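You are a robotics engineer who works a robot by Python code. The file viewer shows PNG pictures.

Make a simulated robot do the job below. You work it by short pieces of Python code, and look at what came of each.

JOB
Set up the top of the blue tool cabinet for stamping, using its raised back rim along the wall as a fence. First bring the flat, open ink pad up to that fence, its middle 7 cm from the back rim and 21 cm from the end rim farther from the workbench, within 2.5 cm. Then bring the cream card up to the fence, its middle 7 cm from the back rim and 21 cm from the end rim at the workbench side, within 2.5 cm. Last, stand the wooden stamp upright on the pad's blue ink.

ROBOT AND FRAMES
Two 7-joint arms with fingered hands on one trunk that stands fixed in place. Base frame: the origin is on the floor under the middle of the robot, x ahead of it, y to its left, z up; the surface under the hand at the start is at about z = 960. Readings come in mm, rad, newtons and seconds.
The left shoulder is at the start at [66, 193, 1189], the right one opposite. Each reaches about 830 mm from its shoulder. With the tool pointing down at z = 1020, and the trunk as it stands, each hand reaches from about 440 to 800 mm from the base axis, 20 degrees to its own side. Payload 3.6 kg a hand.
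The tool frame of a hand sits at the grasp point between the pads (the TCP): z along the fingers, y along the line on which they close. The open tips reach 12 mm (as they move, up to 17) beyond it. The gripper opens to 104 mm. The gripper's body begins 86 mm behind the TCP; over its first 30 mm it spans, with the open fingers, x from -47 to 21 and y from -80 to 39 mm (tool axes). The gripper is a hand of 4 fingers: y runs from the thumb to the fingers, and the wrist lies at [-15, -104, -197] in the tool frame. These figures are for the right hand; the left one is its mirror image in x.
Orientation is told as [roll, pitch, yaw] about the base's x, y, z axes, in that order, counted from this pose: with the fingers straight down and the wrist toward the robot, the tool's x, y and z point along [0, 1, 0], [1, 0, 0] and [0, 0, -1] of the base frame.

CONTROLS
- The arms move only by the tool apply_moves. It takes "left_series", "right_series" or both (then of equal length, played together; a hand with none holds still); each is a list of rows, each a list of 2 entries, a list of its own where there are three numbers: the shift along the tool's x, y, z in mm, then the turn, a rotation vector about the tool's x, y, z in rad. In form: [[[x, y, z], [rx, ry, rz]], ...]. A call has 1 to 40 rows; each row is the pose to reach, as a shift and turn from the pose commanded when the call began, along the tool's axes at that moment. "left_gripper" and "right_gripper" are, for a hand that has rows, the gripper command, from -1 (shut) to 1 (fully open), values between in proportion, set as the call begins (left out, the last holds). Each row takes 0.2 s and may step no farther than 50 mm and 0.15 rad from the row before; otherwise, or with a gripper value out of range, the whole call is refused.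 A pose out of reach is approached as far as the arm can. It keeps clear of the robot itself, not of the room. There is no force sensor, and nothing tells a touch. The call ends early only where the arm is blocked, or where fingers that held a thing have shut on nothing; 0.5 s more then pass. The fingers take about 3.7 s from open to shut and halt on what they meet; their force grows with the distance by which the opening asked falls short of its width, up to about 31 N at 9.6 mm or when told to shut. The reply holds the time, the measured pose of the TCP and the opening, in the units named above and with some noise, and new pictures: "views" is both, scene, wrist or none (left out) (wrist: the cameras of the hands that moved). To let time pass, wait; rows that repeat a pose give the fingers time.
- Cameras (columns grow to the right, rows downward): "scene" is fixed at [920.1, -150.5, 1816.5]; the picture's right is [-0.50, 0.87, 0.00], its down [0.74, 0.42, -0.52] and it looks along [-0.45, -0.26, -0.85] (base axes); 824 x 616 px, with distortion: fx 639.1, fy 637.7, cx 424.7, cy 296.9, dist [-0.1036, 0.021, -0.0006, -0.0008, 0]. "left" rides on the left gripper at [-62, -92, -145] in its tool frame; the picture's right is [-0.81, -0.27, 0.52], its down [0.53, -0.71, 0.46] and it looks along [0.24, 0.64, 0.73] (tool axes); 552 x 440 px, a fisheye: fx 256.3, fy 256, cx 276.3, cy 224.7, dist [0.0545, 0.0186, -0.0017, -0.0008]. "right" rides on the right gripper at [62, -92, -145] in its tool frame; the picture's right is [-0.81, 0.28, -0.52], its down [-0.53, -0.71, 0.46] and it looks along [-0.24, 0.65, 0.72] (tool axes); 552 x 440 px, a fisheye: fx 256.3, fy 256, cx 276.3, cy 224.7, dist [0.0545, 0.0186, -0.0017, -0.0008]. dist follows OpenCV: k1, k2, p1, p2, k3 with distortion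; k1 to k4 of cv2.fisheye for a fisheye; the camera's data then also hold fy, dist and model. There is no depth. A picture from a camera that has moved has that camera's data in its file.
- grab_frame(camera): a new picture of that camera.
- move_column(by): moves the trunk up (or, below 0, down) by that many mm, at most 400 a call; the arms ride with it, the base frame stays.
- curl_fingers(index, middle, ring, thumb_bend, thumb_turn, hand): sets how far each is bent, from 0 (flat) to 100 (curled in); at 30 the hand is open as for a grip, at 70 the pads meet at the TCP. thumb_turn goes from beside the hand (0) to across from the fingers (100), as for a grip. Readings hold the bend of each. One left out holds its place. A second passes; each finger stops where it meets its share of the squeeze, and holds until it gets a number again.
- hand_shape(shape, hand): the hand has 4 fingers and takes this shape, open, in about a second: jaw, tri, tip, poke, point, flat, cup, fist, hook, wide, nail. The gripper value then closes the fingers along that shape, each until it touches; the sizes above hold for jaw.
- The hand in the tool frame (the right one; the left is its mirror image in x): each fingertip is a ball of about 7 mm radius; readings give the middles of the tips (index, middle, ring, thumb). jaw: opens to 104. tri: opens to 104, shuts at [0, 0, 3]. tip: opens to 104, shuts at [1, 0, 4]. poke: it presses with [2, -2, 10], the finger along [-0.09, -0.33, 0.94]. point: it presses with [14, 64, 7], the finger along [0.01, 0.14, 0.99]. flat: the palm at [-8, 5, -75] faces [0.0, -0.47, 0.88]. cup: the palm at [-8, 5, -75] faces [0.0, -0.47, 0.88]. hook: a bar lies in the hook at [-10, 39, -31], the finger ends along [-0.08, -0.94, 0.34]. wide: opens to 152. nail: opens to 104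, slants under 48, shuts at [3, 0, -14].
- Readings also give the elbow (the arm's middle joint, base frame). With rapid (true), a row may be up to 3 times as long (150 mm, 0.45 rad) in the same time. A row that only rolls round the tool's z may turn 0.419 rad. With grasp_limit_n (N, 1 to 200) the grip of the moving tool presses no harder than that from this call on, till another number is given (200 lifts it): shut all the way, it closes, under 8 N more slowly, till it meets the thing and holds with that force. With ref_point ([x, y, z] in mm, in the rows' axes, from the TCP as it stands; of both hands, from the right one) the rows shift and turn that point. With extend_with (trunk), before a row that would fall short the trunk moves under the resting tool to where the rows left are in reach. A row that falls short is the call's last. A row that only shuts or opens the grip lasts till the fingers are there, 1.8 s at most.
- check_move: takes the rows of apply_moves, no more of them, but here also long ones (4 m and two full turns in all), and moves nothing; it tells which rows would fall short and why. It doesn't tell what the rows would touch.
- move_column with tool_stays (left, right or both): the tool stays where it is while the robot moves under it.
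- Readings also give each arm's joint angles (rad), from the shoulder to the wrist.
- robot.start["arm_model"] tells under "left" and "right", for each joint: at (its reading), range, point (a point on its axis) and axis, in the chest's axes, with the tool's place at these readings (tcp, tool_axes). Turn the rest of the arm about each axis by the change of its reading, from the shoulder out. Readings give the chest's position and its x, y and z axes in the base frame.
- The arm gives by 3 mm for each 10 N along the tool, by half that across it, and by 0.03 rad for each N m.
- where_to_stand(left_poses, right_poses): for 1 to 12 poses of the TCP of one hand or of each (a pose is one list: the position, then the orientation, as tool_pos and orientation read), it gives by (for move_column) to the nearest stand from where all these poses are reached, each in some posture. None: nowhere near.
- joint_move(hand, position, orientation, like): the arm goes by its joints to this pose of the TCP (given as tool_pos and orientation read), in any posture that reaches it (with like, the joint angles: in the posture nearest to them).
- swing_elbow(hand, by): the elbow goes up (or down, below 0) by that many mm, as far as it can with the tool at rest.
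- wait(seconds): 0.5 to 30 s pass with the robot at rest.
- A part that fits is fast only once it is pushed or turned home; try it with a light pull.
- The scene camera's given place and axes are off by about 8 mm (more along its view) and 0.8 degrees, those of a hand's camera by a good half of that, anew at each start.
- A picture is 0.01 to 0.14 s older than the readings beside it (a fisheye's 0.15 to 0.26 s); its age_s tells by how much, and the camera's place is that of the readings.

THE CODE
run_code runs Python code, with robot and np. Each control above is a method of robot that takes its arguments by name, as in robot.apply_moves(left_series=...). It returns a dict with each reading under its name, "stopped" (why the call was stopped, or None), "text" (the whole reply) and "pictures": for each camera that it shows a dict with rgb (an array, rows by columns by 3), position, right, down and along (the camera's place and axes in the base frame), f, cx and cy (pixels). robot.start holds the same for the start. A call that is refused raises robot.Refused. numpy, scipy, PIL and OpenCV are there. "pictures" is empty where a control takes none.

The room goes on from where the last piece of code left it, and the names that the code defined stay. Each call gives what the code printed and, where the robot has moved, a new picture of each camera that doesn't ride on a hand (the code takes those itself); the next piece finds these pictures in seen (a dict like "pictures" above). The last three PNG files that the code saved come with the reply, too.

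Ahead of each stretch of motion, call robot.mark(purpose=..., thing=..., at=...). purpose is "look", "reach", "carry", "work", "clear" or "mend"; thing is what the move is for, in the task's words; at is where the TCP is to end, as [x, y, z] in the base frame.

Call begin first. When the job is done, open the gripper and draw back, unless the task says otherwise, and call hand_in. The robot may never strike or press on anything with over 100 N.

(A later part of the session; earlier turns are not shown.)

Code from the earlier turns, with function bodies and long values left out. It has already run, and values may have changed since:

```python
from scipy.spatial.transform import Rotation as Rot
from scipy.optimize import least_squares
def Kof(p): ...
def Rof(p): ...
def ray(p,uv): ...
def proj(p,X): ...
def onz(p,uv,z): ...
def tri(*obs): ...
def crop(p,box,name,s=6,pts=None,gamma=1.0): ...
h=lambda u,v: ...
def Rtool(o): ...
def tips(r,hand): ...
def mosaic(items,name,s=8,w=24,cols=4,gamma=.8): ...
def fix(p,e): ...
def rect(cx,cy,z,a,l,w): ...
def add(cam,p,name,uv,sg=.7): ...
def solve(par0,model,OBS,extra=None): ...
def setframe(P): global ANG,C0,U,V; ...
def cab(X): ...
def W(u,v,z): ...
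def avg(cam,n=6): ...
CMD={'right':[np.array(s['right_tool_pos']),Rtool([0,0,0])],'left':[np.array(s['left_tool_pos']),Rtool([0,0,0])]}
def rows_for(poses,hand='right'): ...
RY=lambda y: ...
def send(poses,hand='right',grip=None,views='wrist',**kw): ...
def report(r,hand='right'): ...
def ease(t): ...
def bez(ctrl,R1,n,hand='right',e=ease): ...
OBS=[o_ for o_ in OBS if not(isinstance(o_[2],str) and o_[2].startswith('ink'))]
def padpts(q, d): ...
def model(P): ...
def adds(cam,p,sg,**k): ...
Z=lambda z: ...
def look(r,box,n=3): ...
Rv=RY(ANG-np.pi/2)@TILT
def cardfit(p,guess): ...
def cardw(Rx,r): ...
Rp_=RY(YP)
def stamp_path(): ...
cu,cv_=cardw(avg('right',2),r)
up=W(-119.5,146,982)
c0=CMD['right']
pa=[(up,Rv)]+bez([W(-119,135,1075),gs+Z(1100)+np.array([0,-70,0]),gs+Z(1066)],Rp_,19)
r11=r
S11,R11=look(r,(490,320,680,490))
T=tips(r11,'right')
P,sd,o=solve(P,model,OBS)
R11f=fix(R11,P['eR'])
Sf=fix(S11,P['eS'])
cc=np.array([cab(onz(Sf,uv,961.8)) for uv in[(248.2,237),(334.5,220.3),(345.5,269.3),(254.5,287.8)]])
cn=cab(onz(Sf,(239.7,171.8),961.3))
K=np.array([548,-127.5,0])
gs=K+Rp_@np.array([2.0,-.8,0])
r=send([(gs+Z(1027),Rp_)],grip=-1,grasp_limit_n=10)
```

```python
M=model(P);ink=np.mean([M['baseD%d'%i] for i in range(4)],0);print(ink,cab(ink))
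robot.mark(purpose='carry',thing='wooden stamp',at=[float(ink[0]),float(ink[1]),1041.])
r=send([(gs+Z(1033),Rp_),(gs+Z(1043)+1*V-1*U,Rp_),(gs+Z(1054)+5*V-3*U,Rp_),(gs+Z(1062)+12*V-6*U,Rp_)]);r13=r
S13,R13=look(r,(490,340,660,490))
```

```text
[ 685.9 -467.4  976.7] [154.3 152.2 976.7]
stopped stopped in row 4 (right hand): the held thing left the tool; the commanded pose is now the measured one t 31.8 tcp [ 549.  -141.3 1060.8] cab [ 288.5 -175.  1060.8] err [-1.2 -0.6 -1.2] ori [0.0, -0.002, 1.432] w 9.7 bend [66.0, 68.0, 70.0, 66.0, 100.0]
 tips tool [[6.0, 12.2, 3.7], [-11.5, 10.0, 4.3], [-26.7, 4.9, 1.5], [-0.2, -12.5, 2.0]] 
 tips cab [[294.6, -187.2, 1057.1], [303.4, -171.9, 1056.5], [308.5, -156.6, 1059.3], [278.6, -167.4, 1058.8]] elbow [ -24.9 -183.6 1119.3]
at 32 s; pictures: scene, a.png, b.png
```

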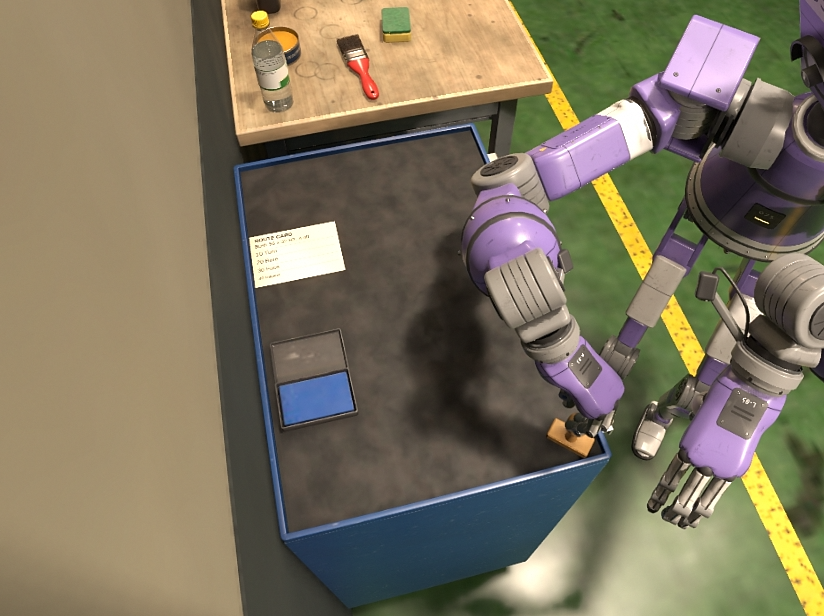

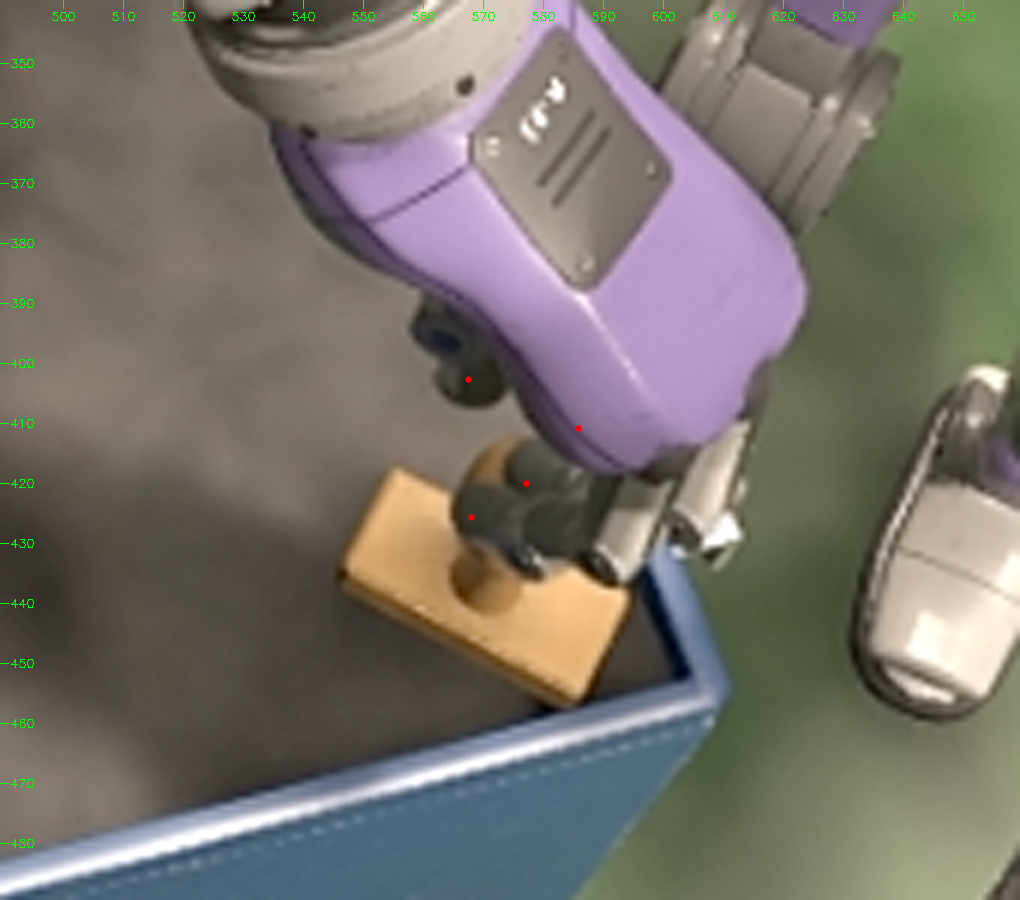

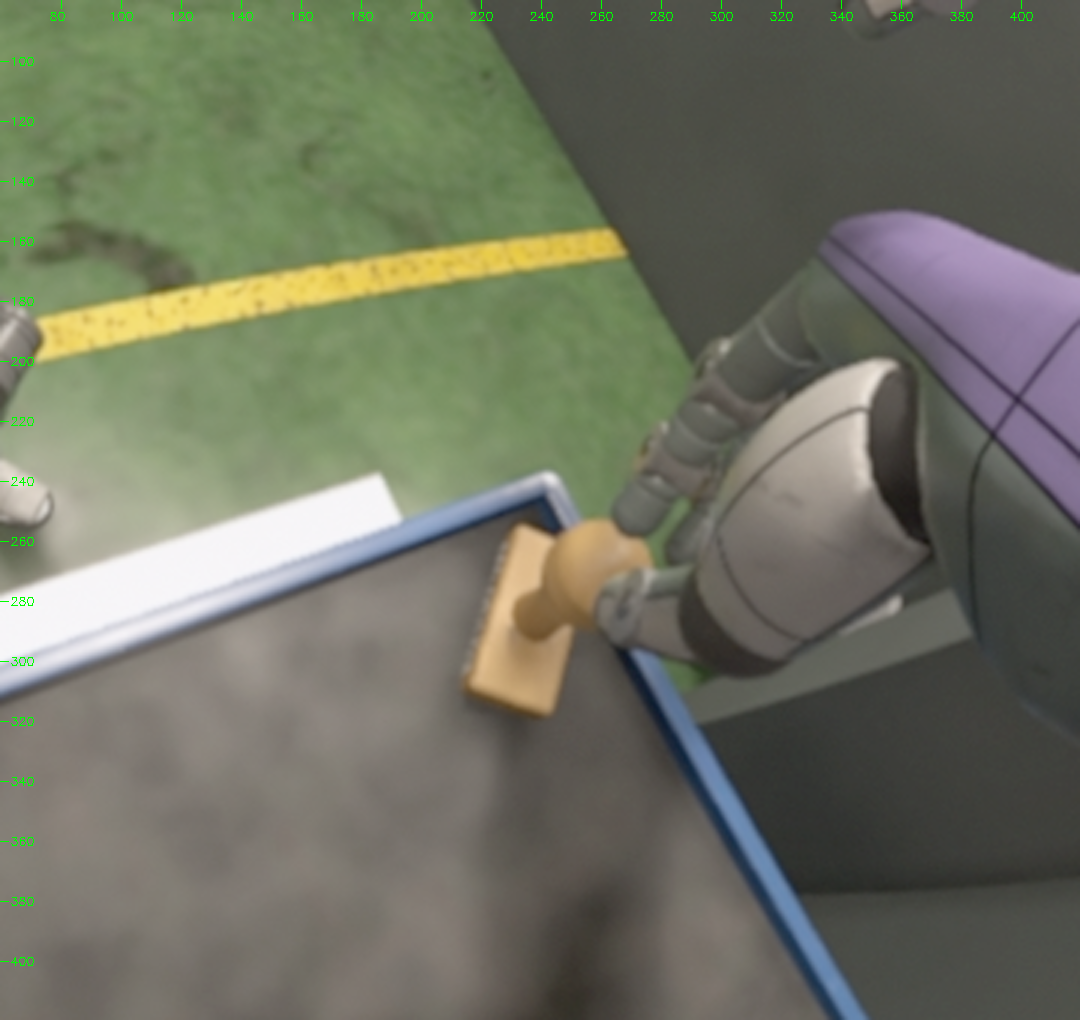

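```python
CMD['right']=[np.array(r13['right_tool_pos']),Rtool(r13['right_orientation'])]
S13,R13,L13=avg('scene',3),avg('right',3),avg('left',3)
Sf,Rf,Lf=fix(S13,P['eS']),fix(R13,P['eR']),fix(L13,P['eL'])
B=np.array([onz(Sf,uv,976.5) for uv in[(555,417),(546,434.5),(585,455.3),(594.7,438)]]);print(B,B.mean(0),np.degrees(np.arctan2(*(B[2]+B[3]-B[0]-B[1])[1::-1])))
print(onz(Rf,(258.7,271),1023.8))
mosaic([(R13,(250,280)),(L13,(446,298)),(S13,(575,425))],'a.png',s=5,w=55,cols=3,gamma=.7)
```

```text
[[ 536.6 -160.2  976.5]
 [ 566.6 -160.   976.5]
 [ 566.5 -100.3  976.5]
 [ 536.6  -98.7  976.5]] [ 551.6 -129.8  976.5] 90.0816045457399
[ 554.4 -129.5 1023.8]
at 32 s; pictures: t.png, a.png
```

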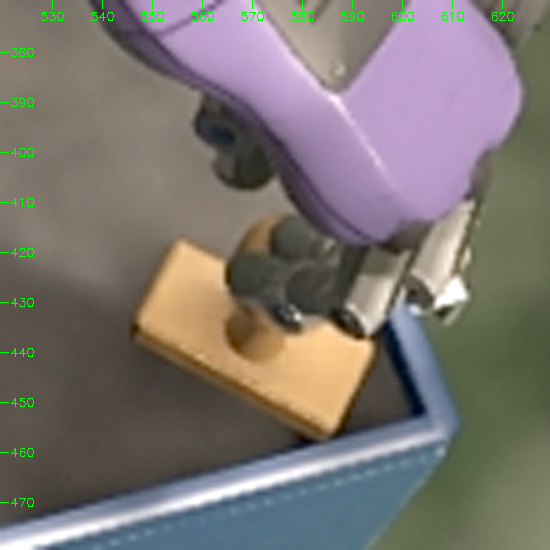

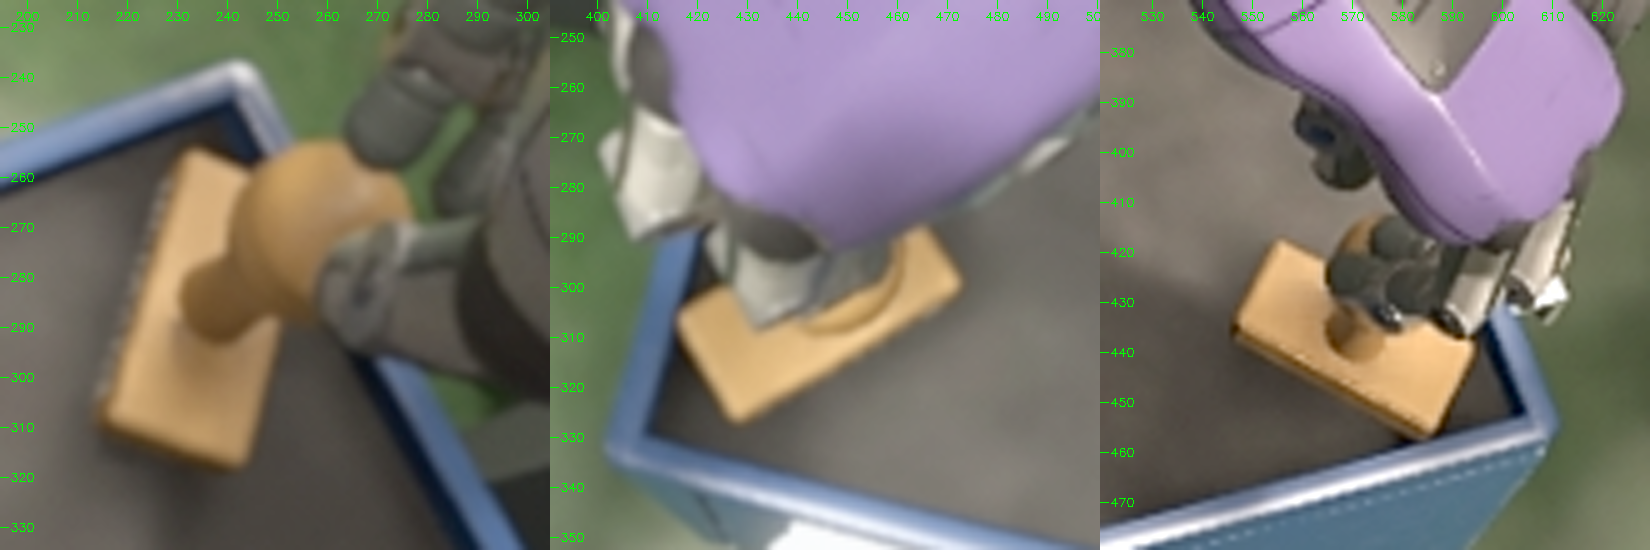

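```python
K=np.array([552.8,-129.6,0]);gs=K+Rp_@np.array([2.0,0,0])
robot.mark(purpose='mend',thing='wooden stamp',at=(gs+Z(1006)).tolist())
path=bez([gs+Z(1062),gs+Z(1058)],Rp_,6)+[(gs+Z(z),Rp_) for z in(1052,1041,1027,1014,1006)]
r=send(path,grip=0.05);r14=r
S14,R14=look(r,(490,340,660,490))
```

```text
stopped None t 34.5 tcp [ 551.2 -129.2 1006.6] cab [ 298.6 -182.  1006.6] err [0.4 0.1 0.6] ori [0.0, 0.0, 1.432] w 53.5 bend [49.0, 49.0, 49.0, 50.0, 100.0]
 tips tool [[5.5, 33.6, 3.2], [-10.6, 34.2, 4.0], [-26.5, 34.8, 1.3], [0.2, -35.7, 3.2]] 
 tips cab [[322.1, -206.6, 1003.4], [332.3, -194.1, 1002.6], [342.3, -181.8, 1005.3], [270.0, -160.7, 1003.4]] elbow [ -29.4 -190.6 1091.9]
at 35 s; pictures: scene, a.png, b.png
```

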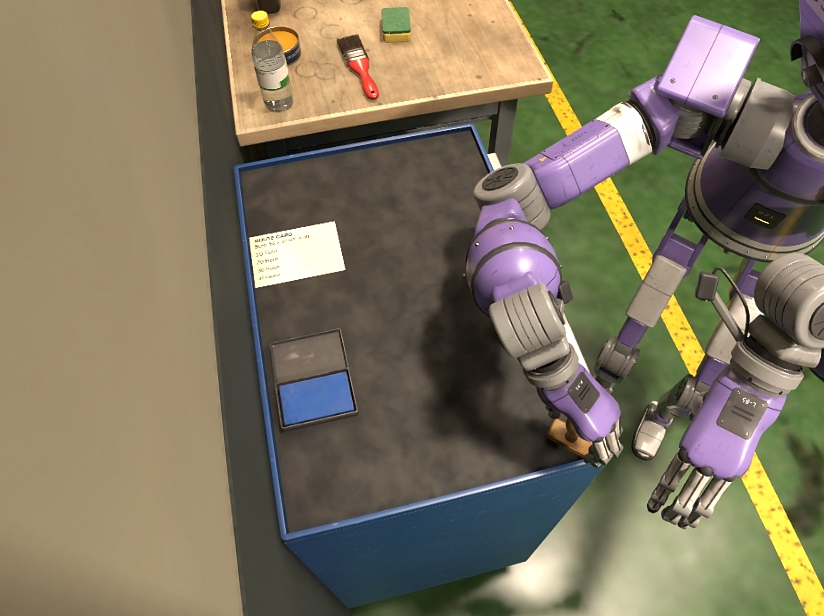

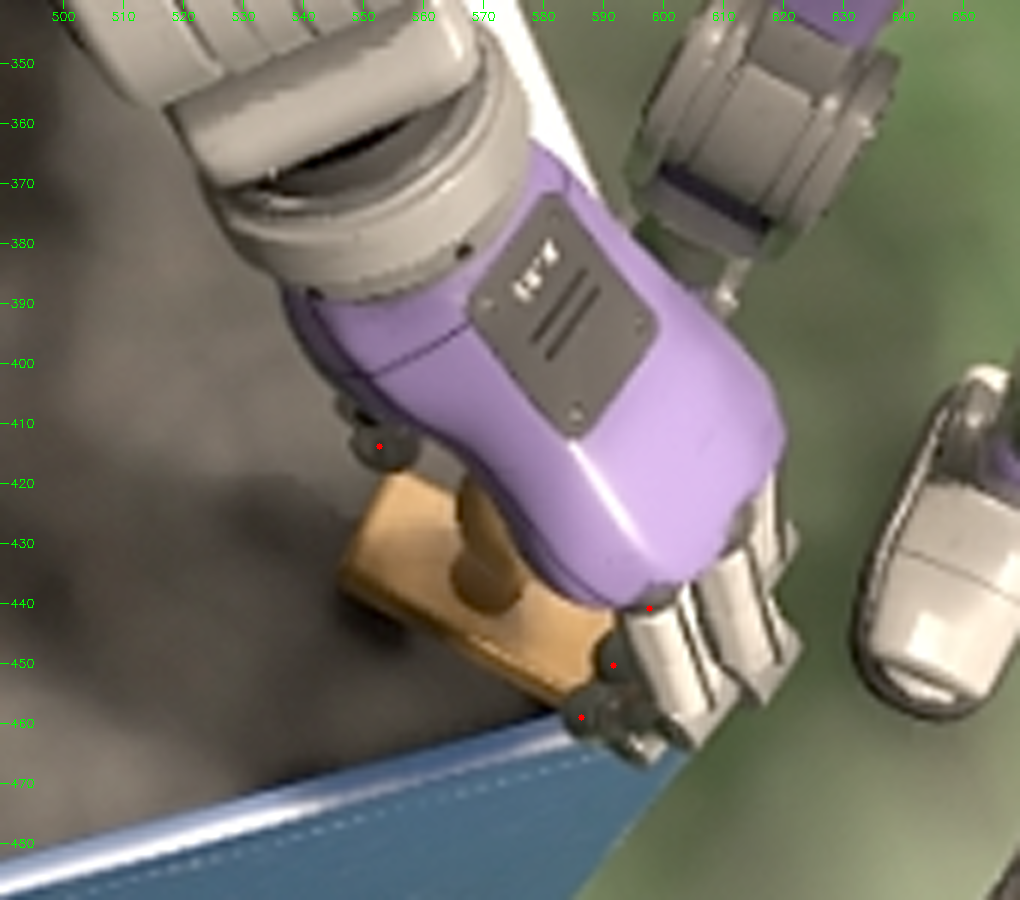

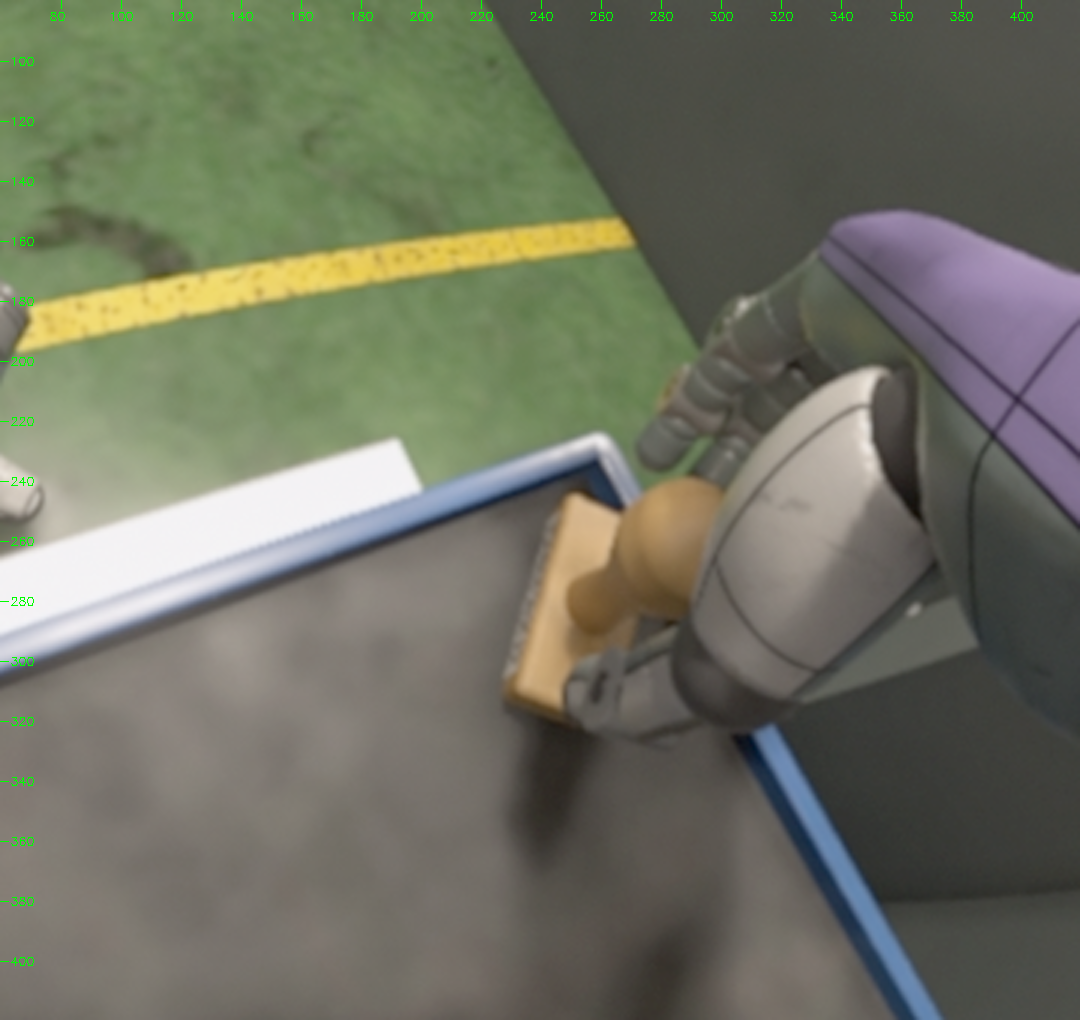

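```python
def intool(r,X): return (np.array(X)-np.array(r['right_tool_pos']))@Rtool(r['right_orientation'])
k=onz(fix(R14,P['eR']),(288,262),1023.8);kt=intool(r14,k);print(k,kt)
assert abs(kt[0]+2.3)<2.5 and abs(kt[1])<3
r=send([(gs+Z(1006),Rp_)],grip=-1,grasp_limit_n=10);r15=r
S15,R15=look(r,(490,340,660,490))
```

```text
[ 551.6 -129.1 1023.8] [ -0.4   0.1 -17.2]
stopped None t 36.8 tcp [ 551.  -129.1 1006.8] cab [ 298.5 -182.2 1006.8] err [0.2 0.2 0.8] ori [0.0, -0.002, 1.432] w 8.1 bend [71.0, 70.0, 71.0, 67.0, 100.0]
 tips tool [[5.6, 3.7, 2.9], [-9.5, 8.7, 1.9], [-27.1, 4.6, 0.2], [1.5, -6.7, 1.2]] 
 tips cab [[298.1, -188.9, 1003.9], [311.2, -179.9, 1004.9], [318.5, -163.3, 1006.6], [292.3, -179.4, 1005.6]] elbow [ -29.4 -190.6 1091.9]
at 37 s; pictures: scene, a.png, b.png
```

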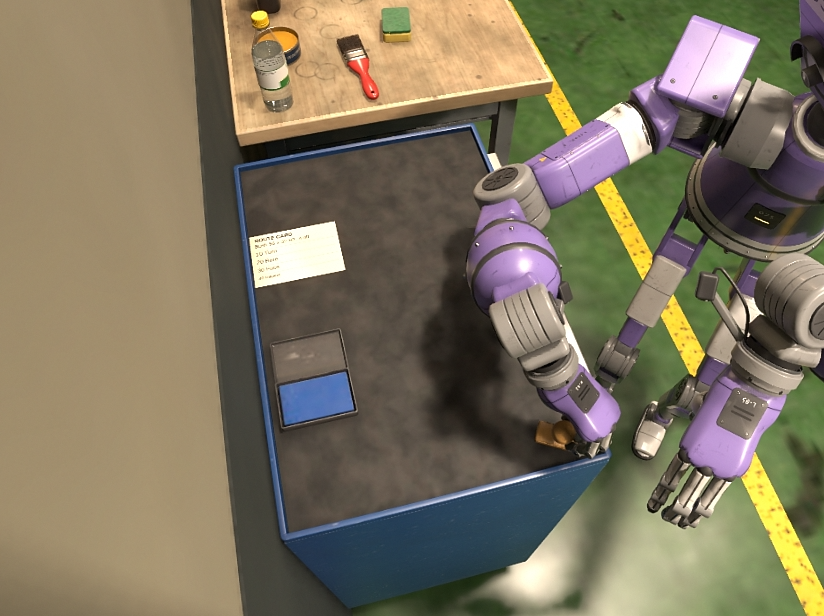

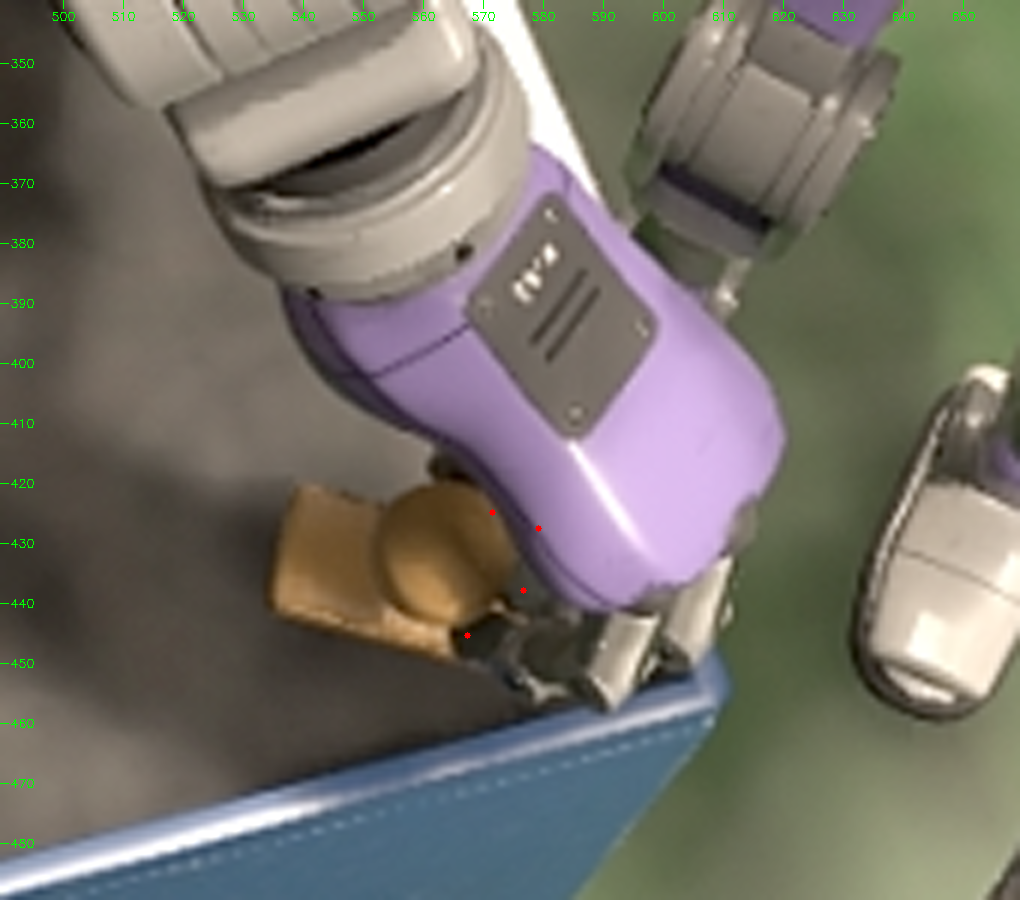

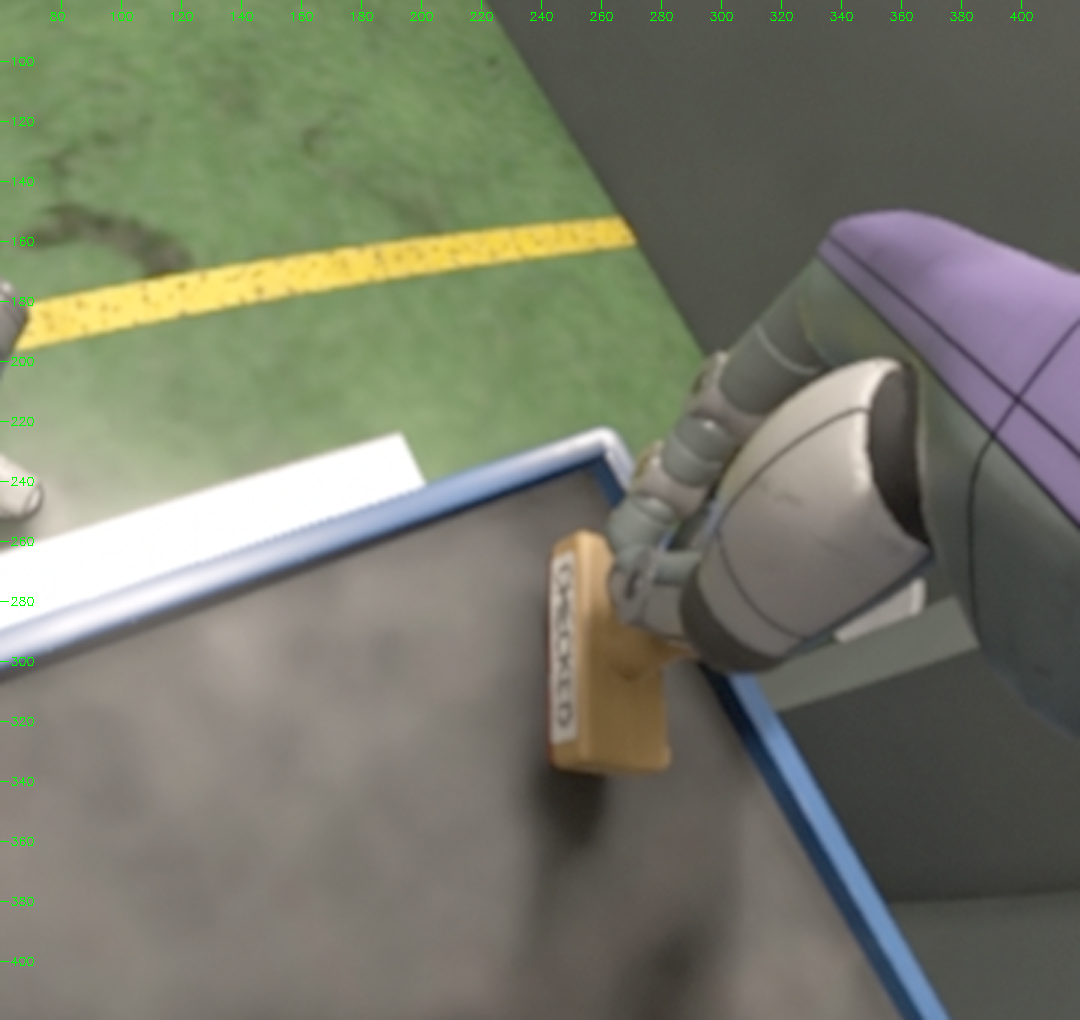

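```python
S15,R15,L15=avg('scene',4),avg('right',4),avg('left',4)
crop(S15,(520,400,620,480),'a.png',11,gamma=.55)
crop(R15,(220,225,330,355),'b.png',8,gamma=.6)
crop(L15,(390,240,510,350),'c.png',8,gamma=.6)
```

```text
at 37 s; pictures: a.png, b.png, c.png
```

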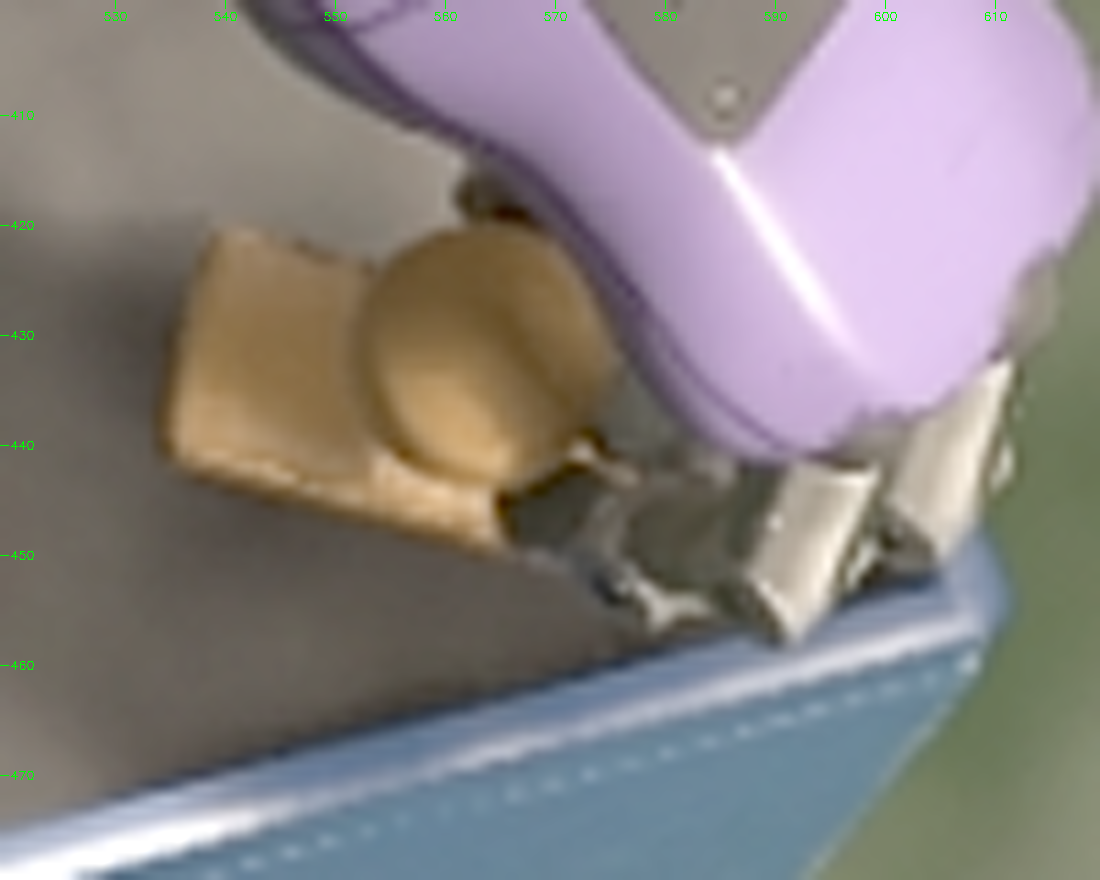

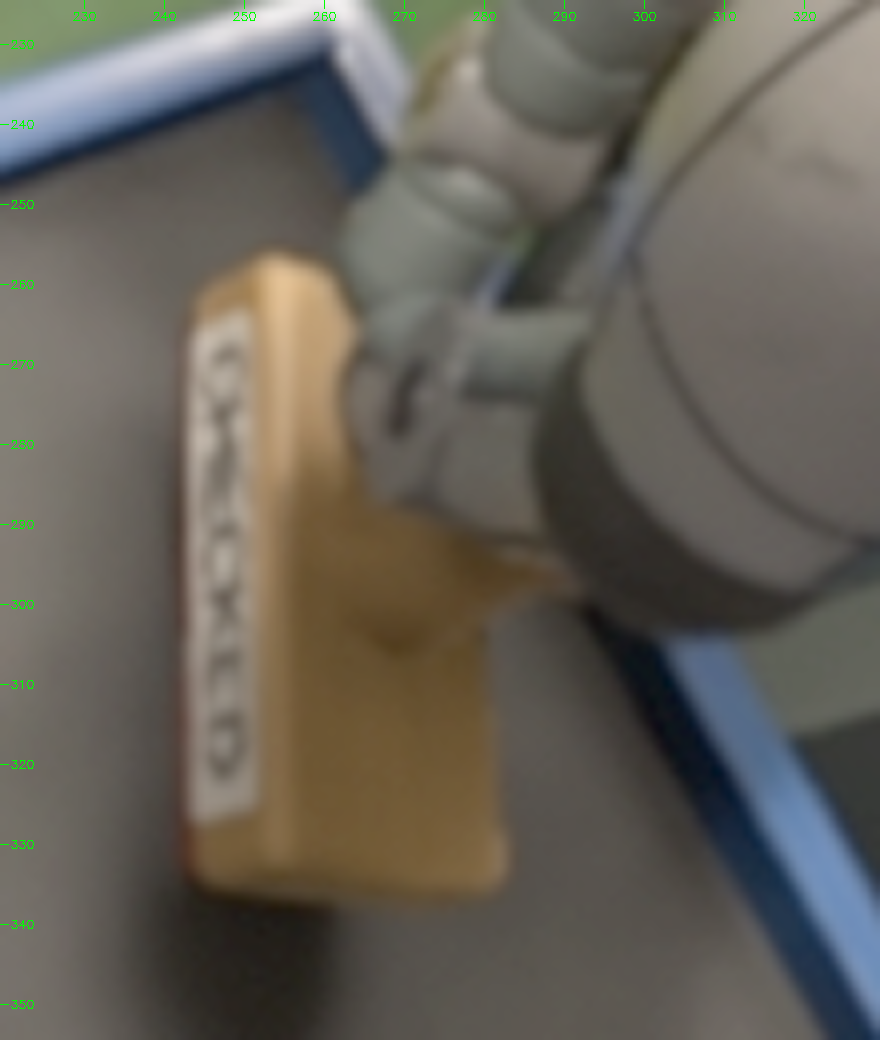

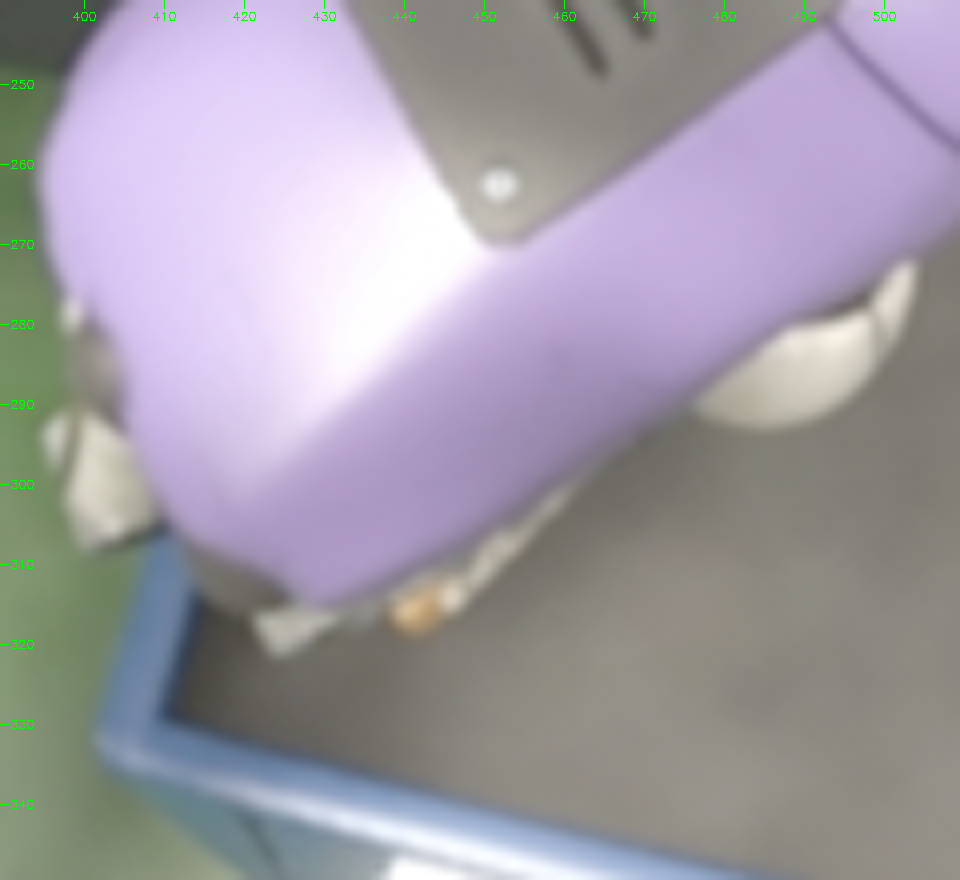

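```python
SM=dict(a=(-15,-30,15.5),b=(15,-30,15.5),c=(15,30,15.5),d=(-15,30,15.5),k=(0,0,62.8),a0=(-15,-30,2.5),d0=(-15,30,2.5))
def stampfit(obs,x0):
    def res(x):
        R=Rot.from_rotvec(x[3:]).as_matrix()
        return np.concatenate([proj(p,x[:3]+R@np.array(SM[n]))[0]-uv for p,d in obs for n,uv in d.items()])
    o=least_squares(res,x0,x_scale=[1,1,1,.02,.02,.02]);R=Rot.from_rotvec(o.x[3:]).as_matrix()
    print('foot',o.x[:3],'axis',(R[:,2]*100),'tilt',np.degrees(np.arccos(R[2,2])),'long',np.degrees(np.arctan2(R[1,1],R[0,1])),'knob',o.x[:3]+62.8*R[:,2],'res',o.fun)
    return o.x[:3],R
Sf,Rf,Lf=fix(S15,P['eS']),fix(R15,P['eR']),fix(L15,P['eL'])
ft,Rs=stampfit([(Sf,dict(a=(539,420),b=(534.5,441),k=(563.7,431.7))),(Rf,dict(a=(253.5,335),b=(283,335),d=(252.5,256),a0=(243.5,334),d0=(243.5,262))),(Lf,dict(d=(441,319)))],[560,-140,961,0,0,.2])
print('knob tool',intool(r15,ft+62.8*Rs[:,2]),'neck',intool(r15,ft+42*Rs[:,2]),'foot',intool(r15,ft))
print([(ft+Rs@np.array([x,y,0]))[2] for x in(-13,13) for y in(-28,28)])
print('ref');stampfit([(fix(S11,P['eS']),dict(a=(557,417),b=(549.5,435),c=(589.5,453),d=(597,435),k=(580.4,422.3))),(fix(R11,P['eR']),dict(a=(210,323),b=(240,329),d=(224,264.5),k=(251.7,283.3)))],[550,-130,961,0,0,.1]);
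```

```text
foot [ 557.3 -141.2  969.2] axis [24.1  0.5 97.1] tilt 13.931841906193386 long 105.4611627702863 knob [ 572.4 -140.9 1030.1] res [ 2.6  0.5  2.8  0.6  0.5 -0.6  0.3  0.3 -0.2  0.2  0.4  1.1 -0.8  1.8 -0.7 -1.  -0.5 -2.2]
knob tool [-22.9  -8.7 -23.3] neck [-17.9  -9.5  -3.1] foot [ -7.9 -11.2  37.6]
[np.float64(970.4587856507337), np.float64(973.896056255091), np.float64(964.4056699119922), np.float64(967.8429405163495)]
ref
foot [ 548.2 -127.9  960.9] axis [ -0.9  -0.4 100. ] tilt 0.5623795882301859 long 93.99320650371004 knob [ 547.7 -128.1 1023.7] res [-0.8 -0.2 -1.  -0.2 -0.7  0.1 -1.  -0.4 -0.8 -0.1  1.  -2.2 -0.  -0.8 -0.6 -0.1 -0.2  0. ]
at 37 s; pictures: none, as the robot has not moved
```

```python
ax=np.cross(Rs[:,2],[0,0,1]);rv=ax/np.linalg.norm(ax)*np.arccos(Rs[2,2])
p0,Rc=CMD['right'];path=[]
for a,b,z in[(.3,.04,969),(.7,.2,967.5),(1,.5,965.5),(1,.8,964.5),(1,1,963.5)]:
    Q=Rot.from_rotvec(rv*a).as_matrix();f=ft+b*np.array([-12,-55,0]);f[2]=z
    path.append((f+Q@(p0-ft),Q@Rc))
print(robot.check_move(right_series=rows_for(path))['text'])
robot.mark(purpose='mend',thing='wooden stamp',at=path[-1][0].tolist())
r=send(path);r16=r
S16,R16,L16=avg('scene',1),avg('right',1),avg('left',1)
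crop(S16,(480,370,590,460),'a.png',10,gamma=.55)
crop(R16,(220,225,330,355),'b.png',8,gamma=.6)
crop(L16,(430,240,550,350),'c.png',8,gamma=.6)
```

```text
every row is in reach
right fingertips at the last pose, as now bent (base frame): [[525.0, -179.0, 995.0], [542.0, -177.0, 1000.0], [557.0, -183.0, 1005.0], [528.0, -190.0, 997.0]]
stopped None t 38.3 tcp [ 530.4 -183.8  999.7] cab [ 245.3 -158.2  999.7] err [0.3 0.7 1.9] ori [-0.242, -0.035, 1.436] w 1.3 bend [71.0, 70.0, 71.0, 69.0, 100.0]
 tips tool [[6.1, 3.1, 4.0], [-11.4, 6.3, 3.3], [-27.1, 4.6, 0.2], [0.2, -8.2, 2.2]] 
 tips cab [[244.9, -164.1, 994.5], [257.5, -152.6, 999.4], [264.7, -139.8, 1006.2], [239.0, -153.0, 997.2]] elbow [-120.2 -192.4 1078.1]
at 38 s; pictures: scene, a.png, b.png, c.png
```

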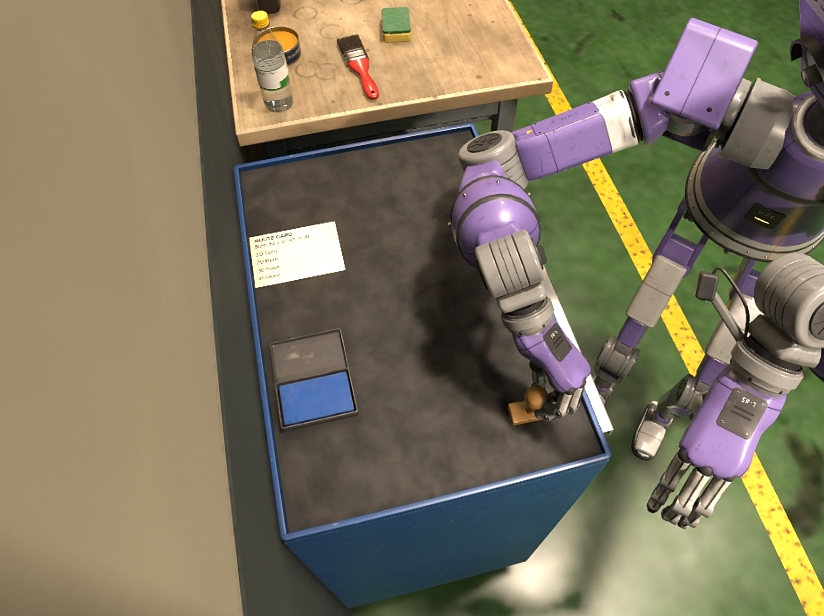

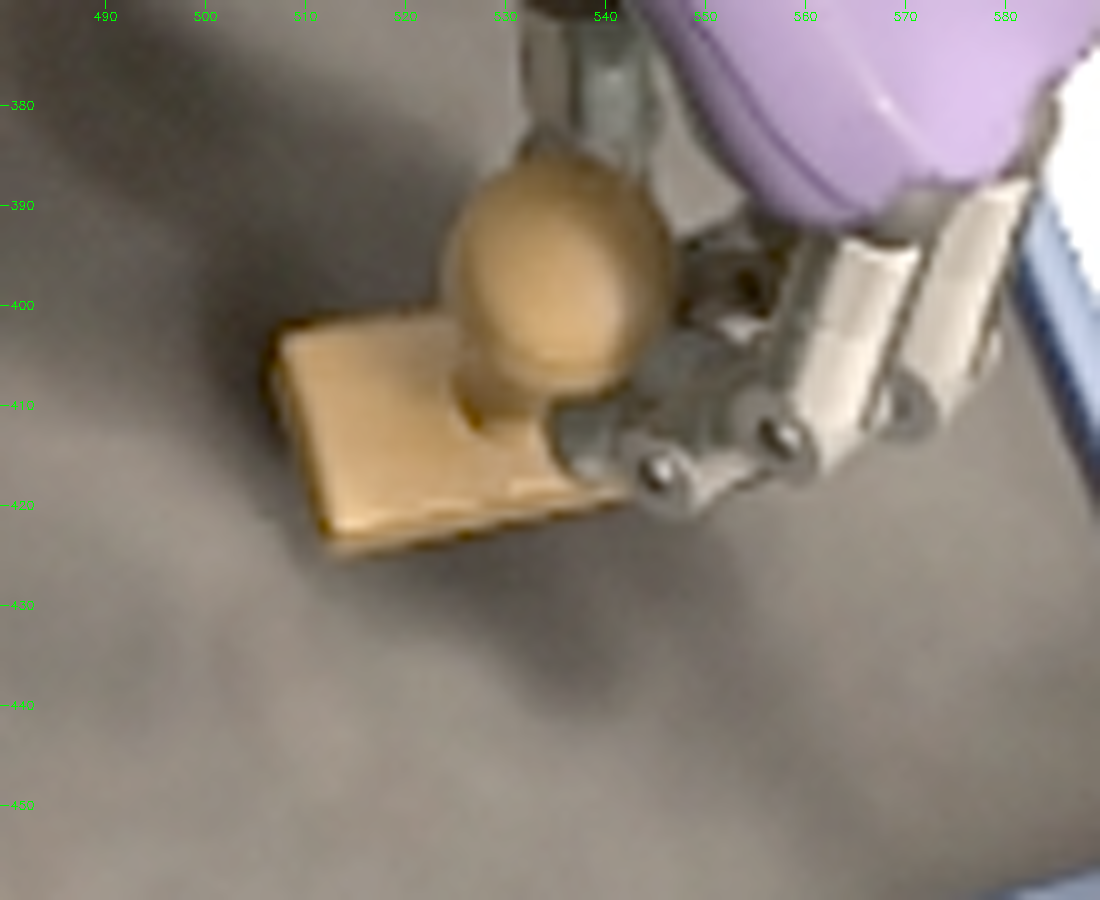

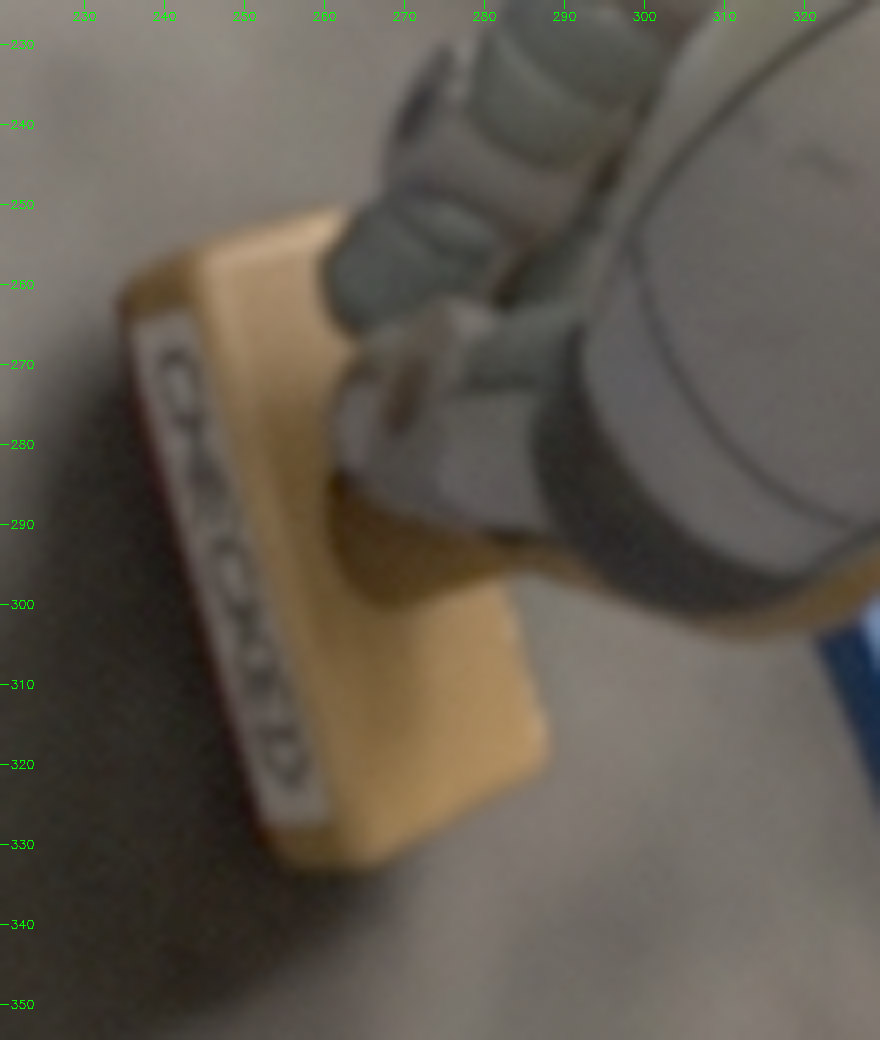

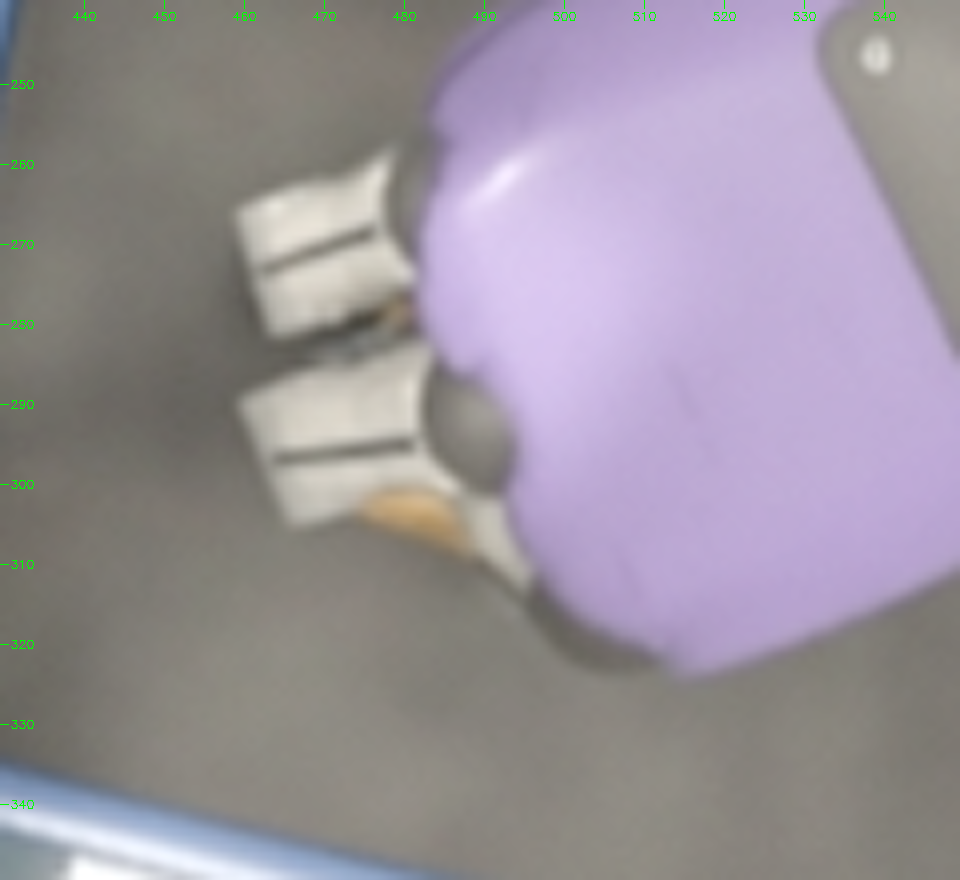

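```python
S16b,R16b=avg('scene',3),avg('right',3)
print(np.abs(S16b['rgb'][380:430,500:560].astype(int)-S16['rgb'][380:430,500:560]).mean())
Sf,Rf=fix(S16,P['eS']),fix(R16,P['eR'])
ft,Rs=stampfit([(Sf,dict(a=(507,403),b=(512.5,423.3),k=(535.3,396.8))),(Rf,dict(a=(264,333.5),b=(289,320),d=(244,255.5),a0=(254,333.5),d0=(234,261)))],[545,-196,961,0,0,.7])
print('knob tool',intool(r16,ft+62.8*Rs[:,2]),'neck',intool(r16,ft+40*Rs[:,2]),'foot',intool(r16,ft),cab(ft))
mosaic([(R16b,(270,290)),(S16b,(540,400))],'a.png',s=6,w=60,cols=2,gamma=.6)
```

```text
0.7364444444444445
foot [ 543.7 -192.9  961.1] axis [ 2.4 -4.1 99.9] tilt 2.696214433162583 long 127.19173814810755 knob [ 545.2 -195.4 1023.8] res [ 1.9 -0.1  0.1 -0.8 -0.   0.1  0.5 -0.5 -0.   0.2  0.2  2.1 -0.6 -0.6  0.1 -0.2]
knob tool [-21.6  -8.7 -19.8] neck [-15.5  -8.6   2.2] foot [-4.8 -8.6 40.7] [ 248.2 -142.3  961.1]
at 38 s; pictures: t.png, a.png
```

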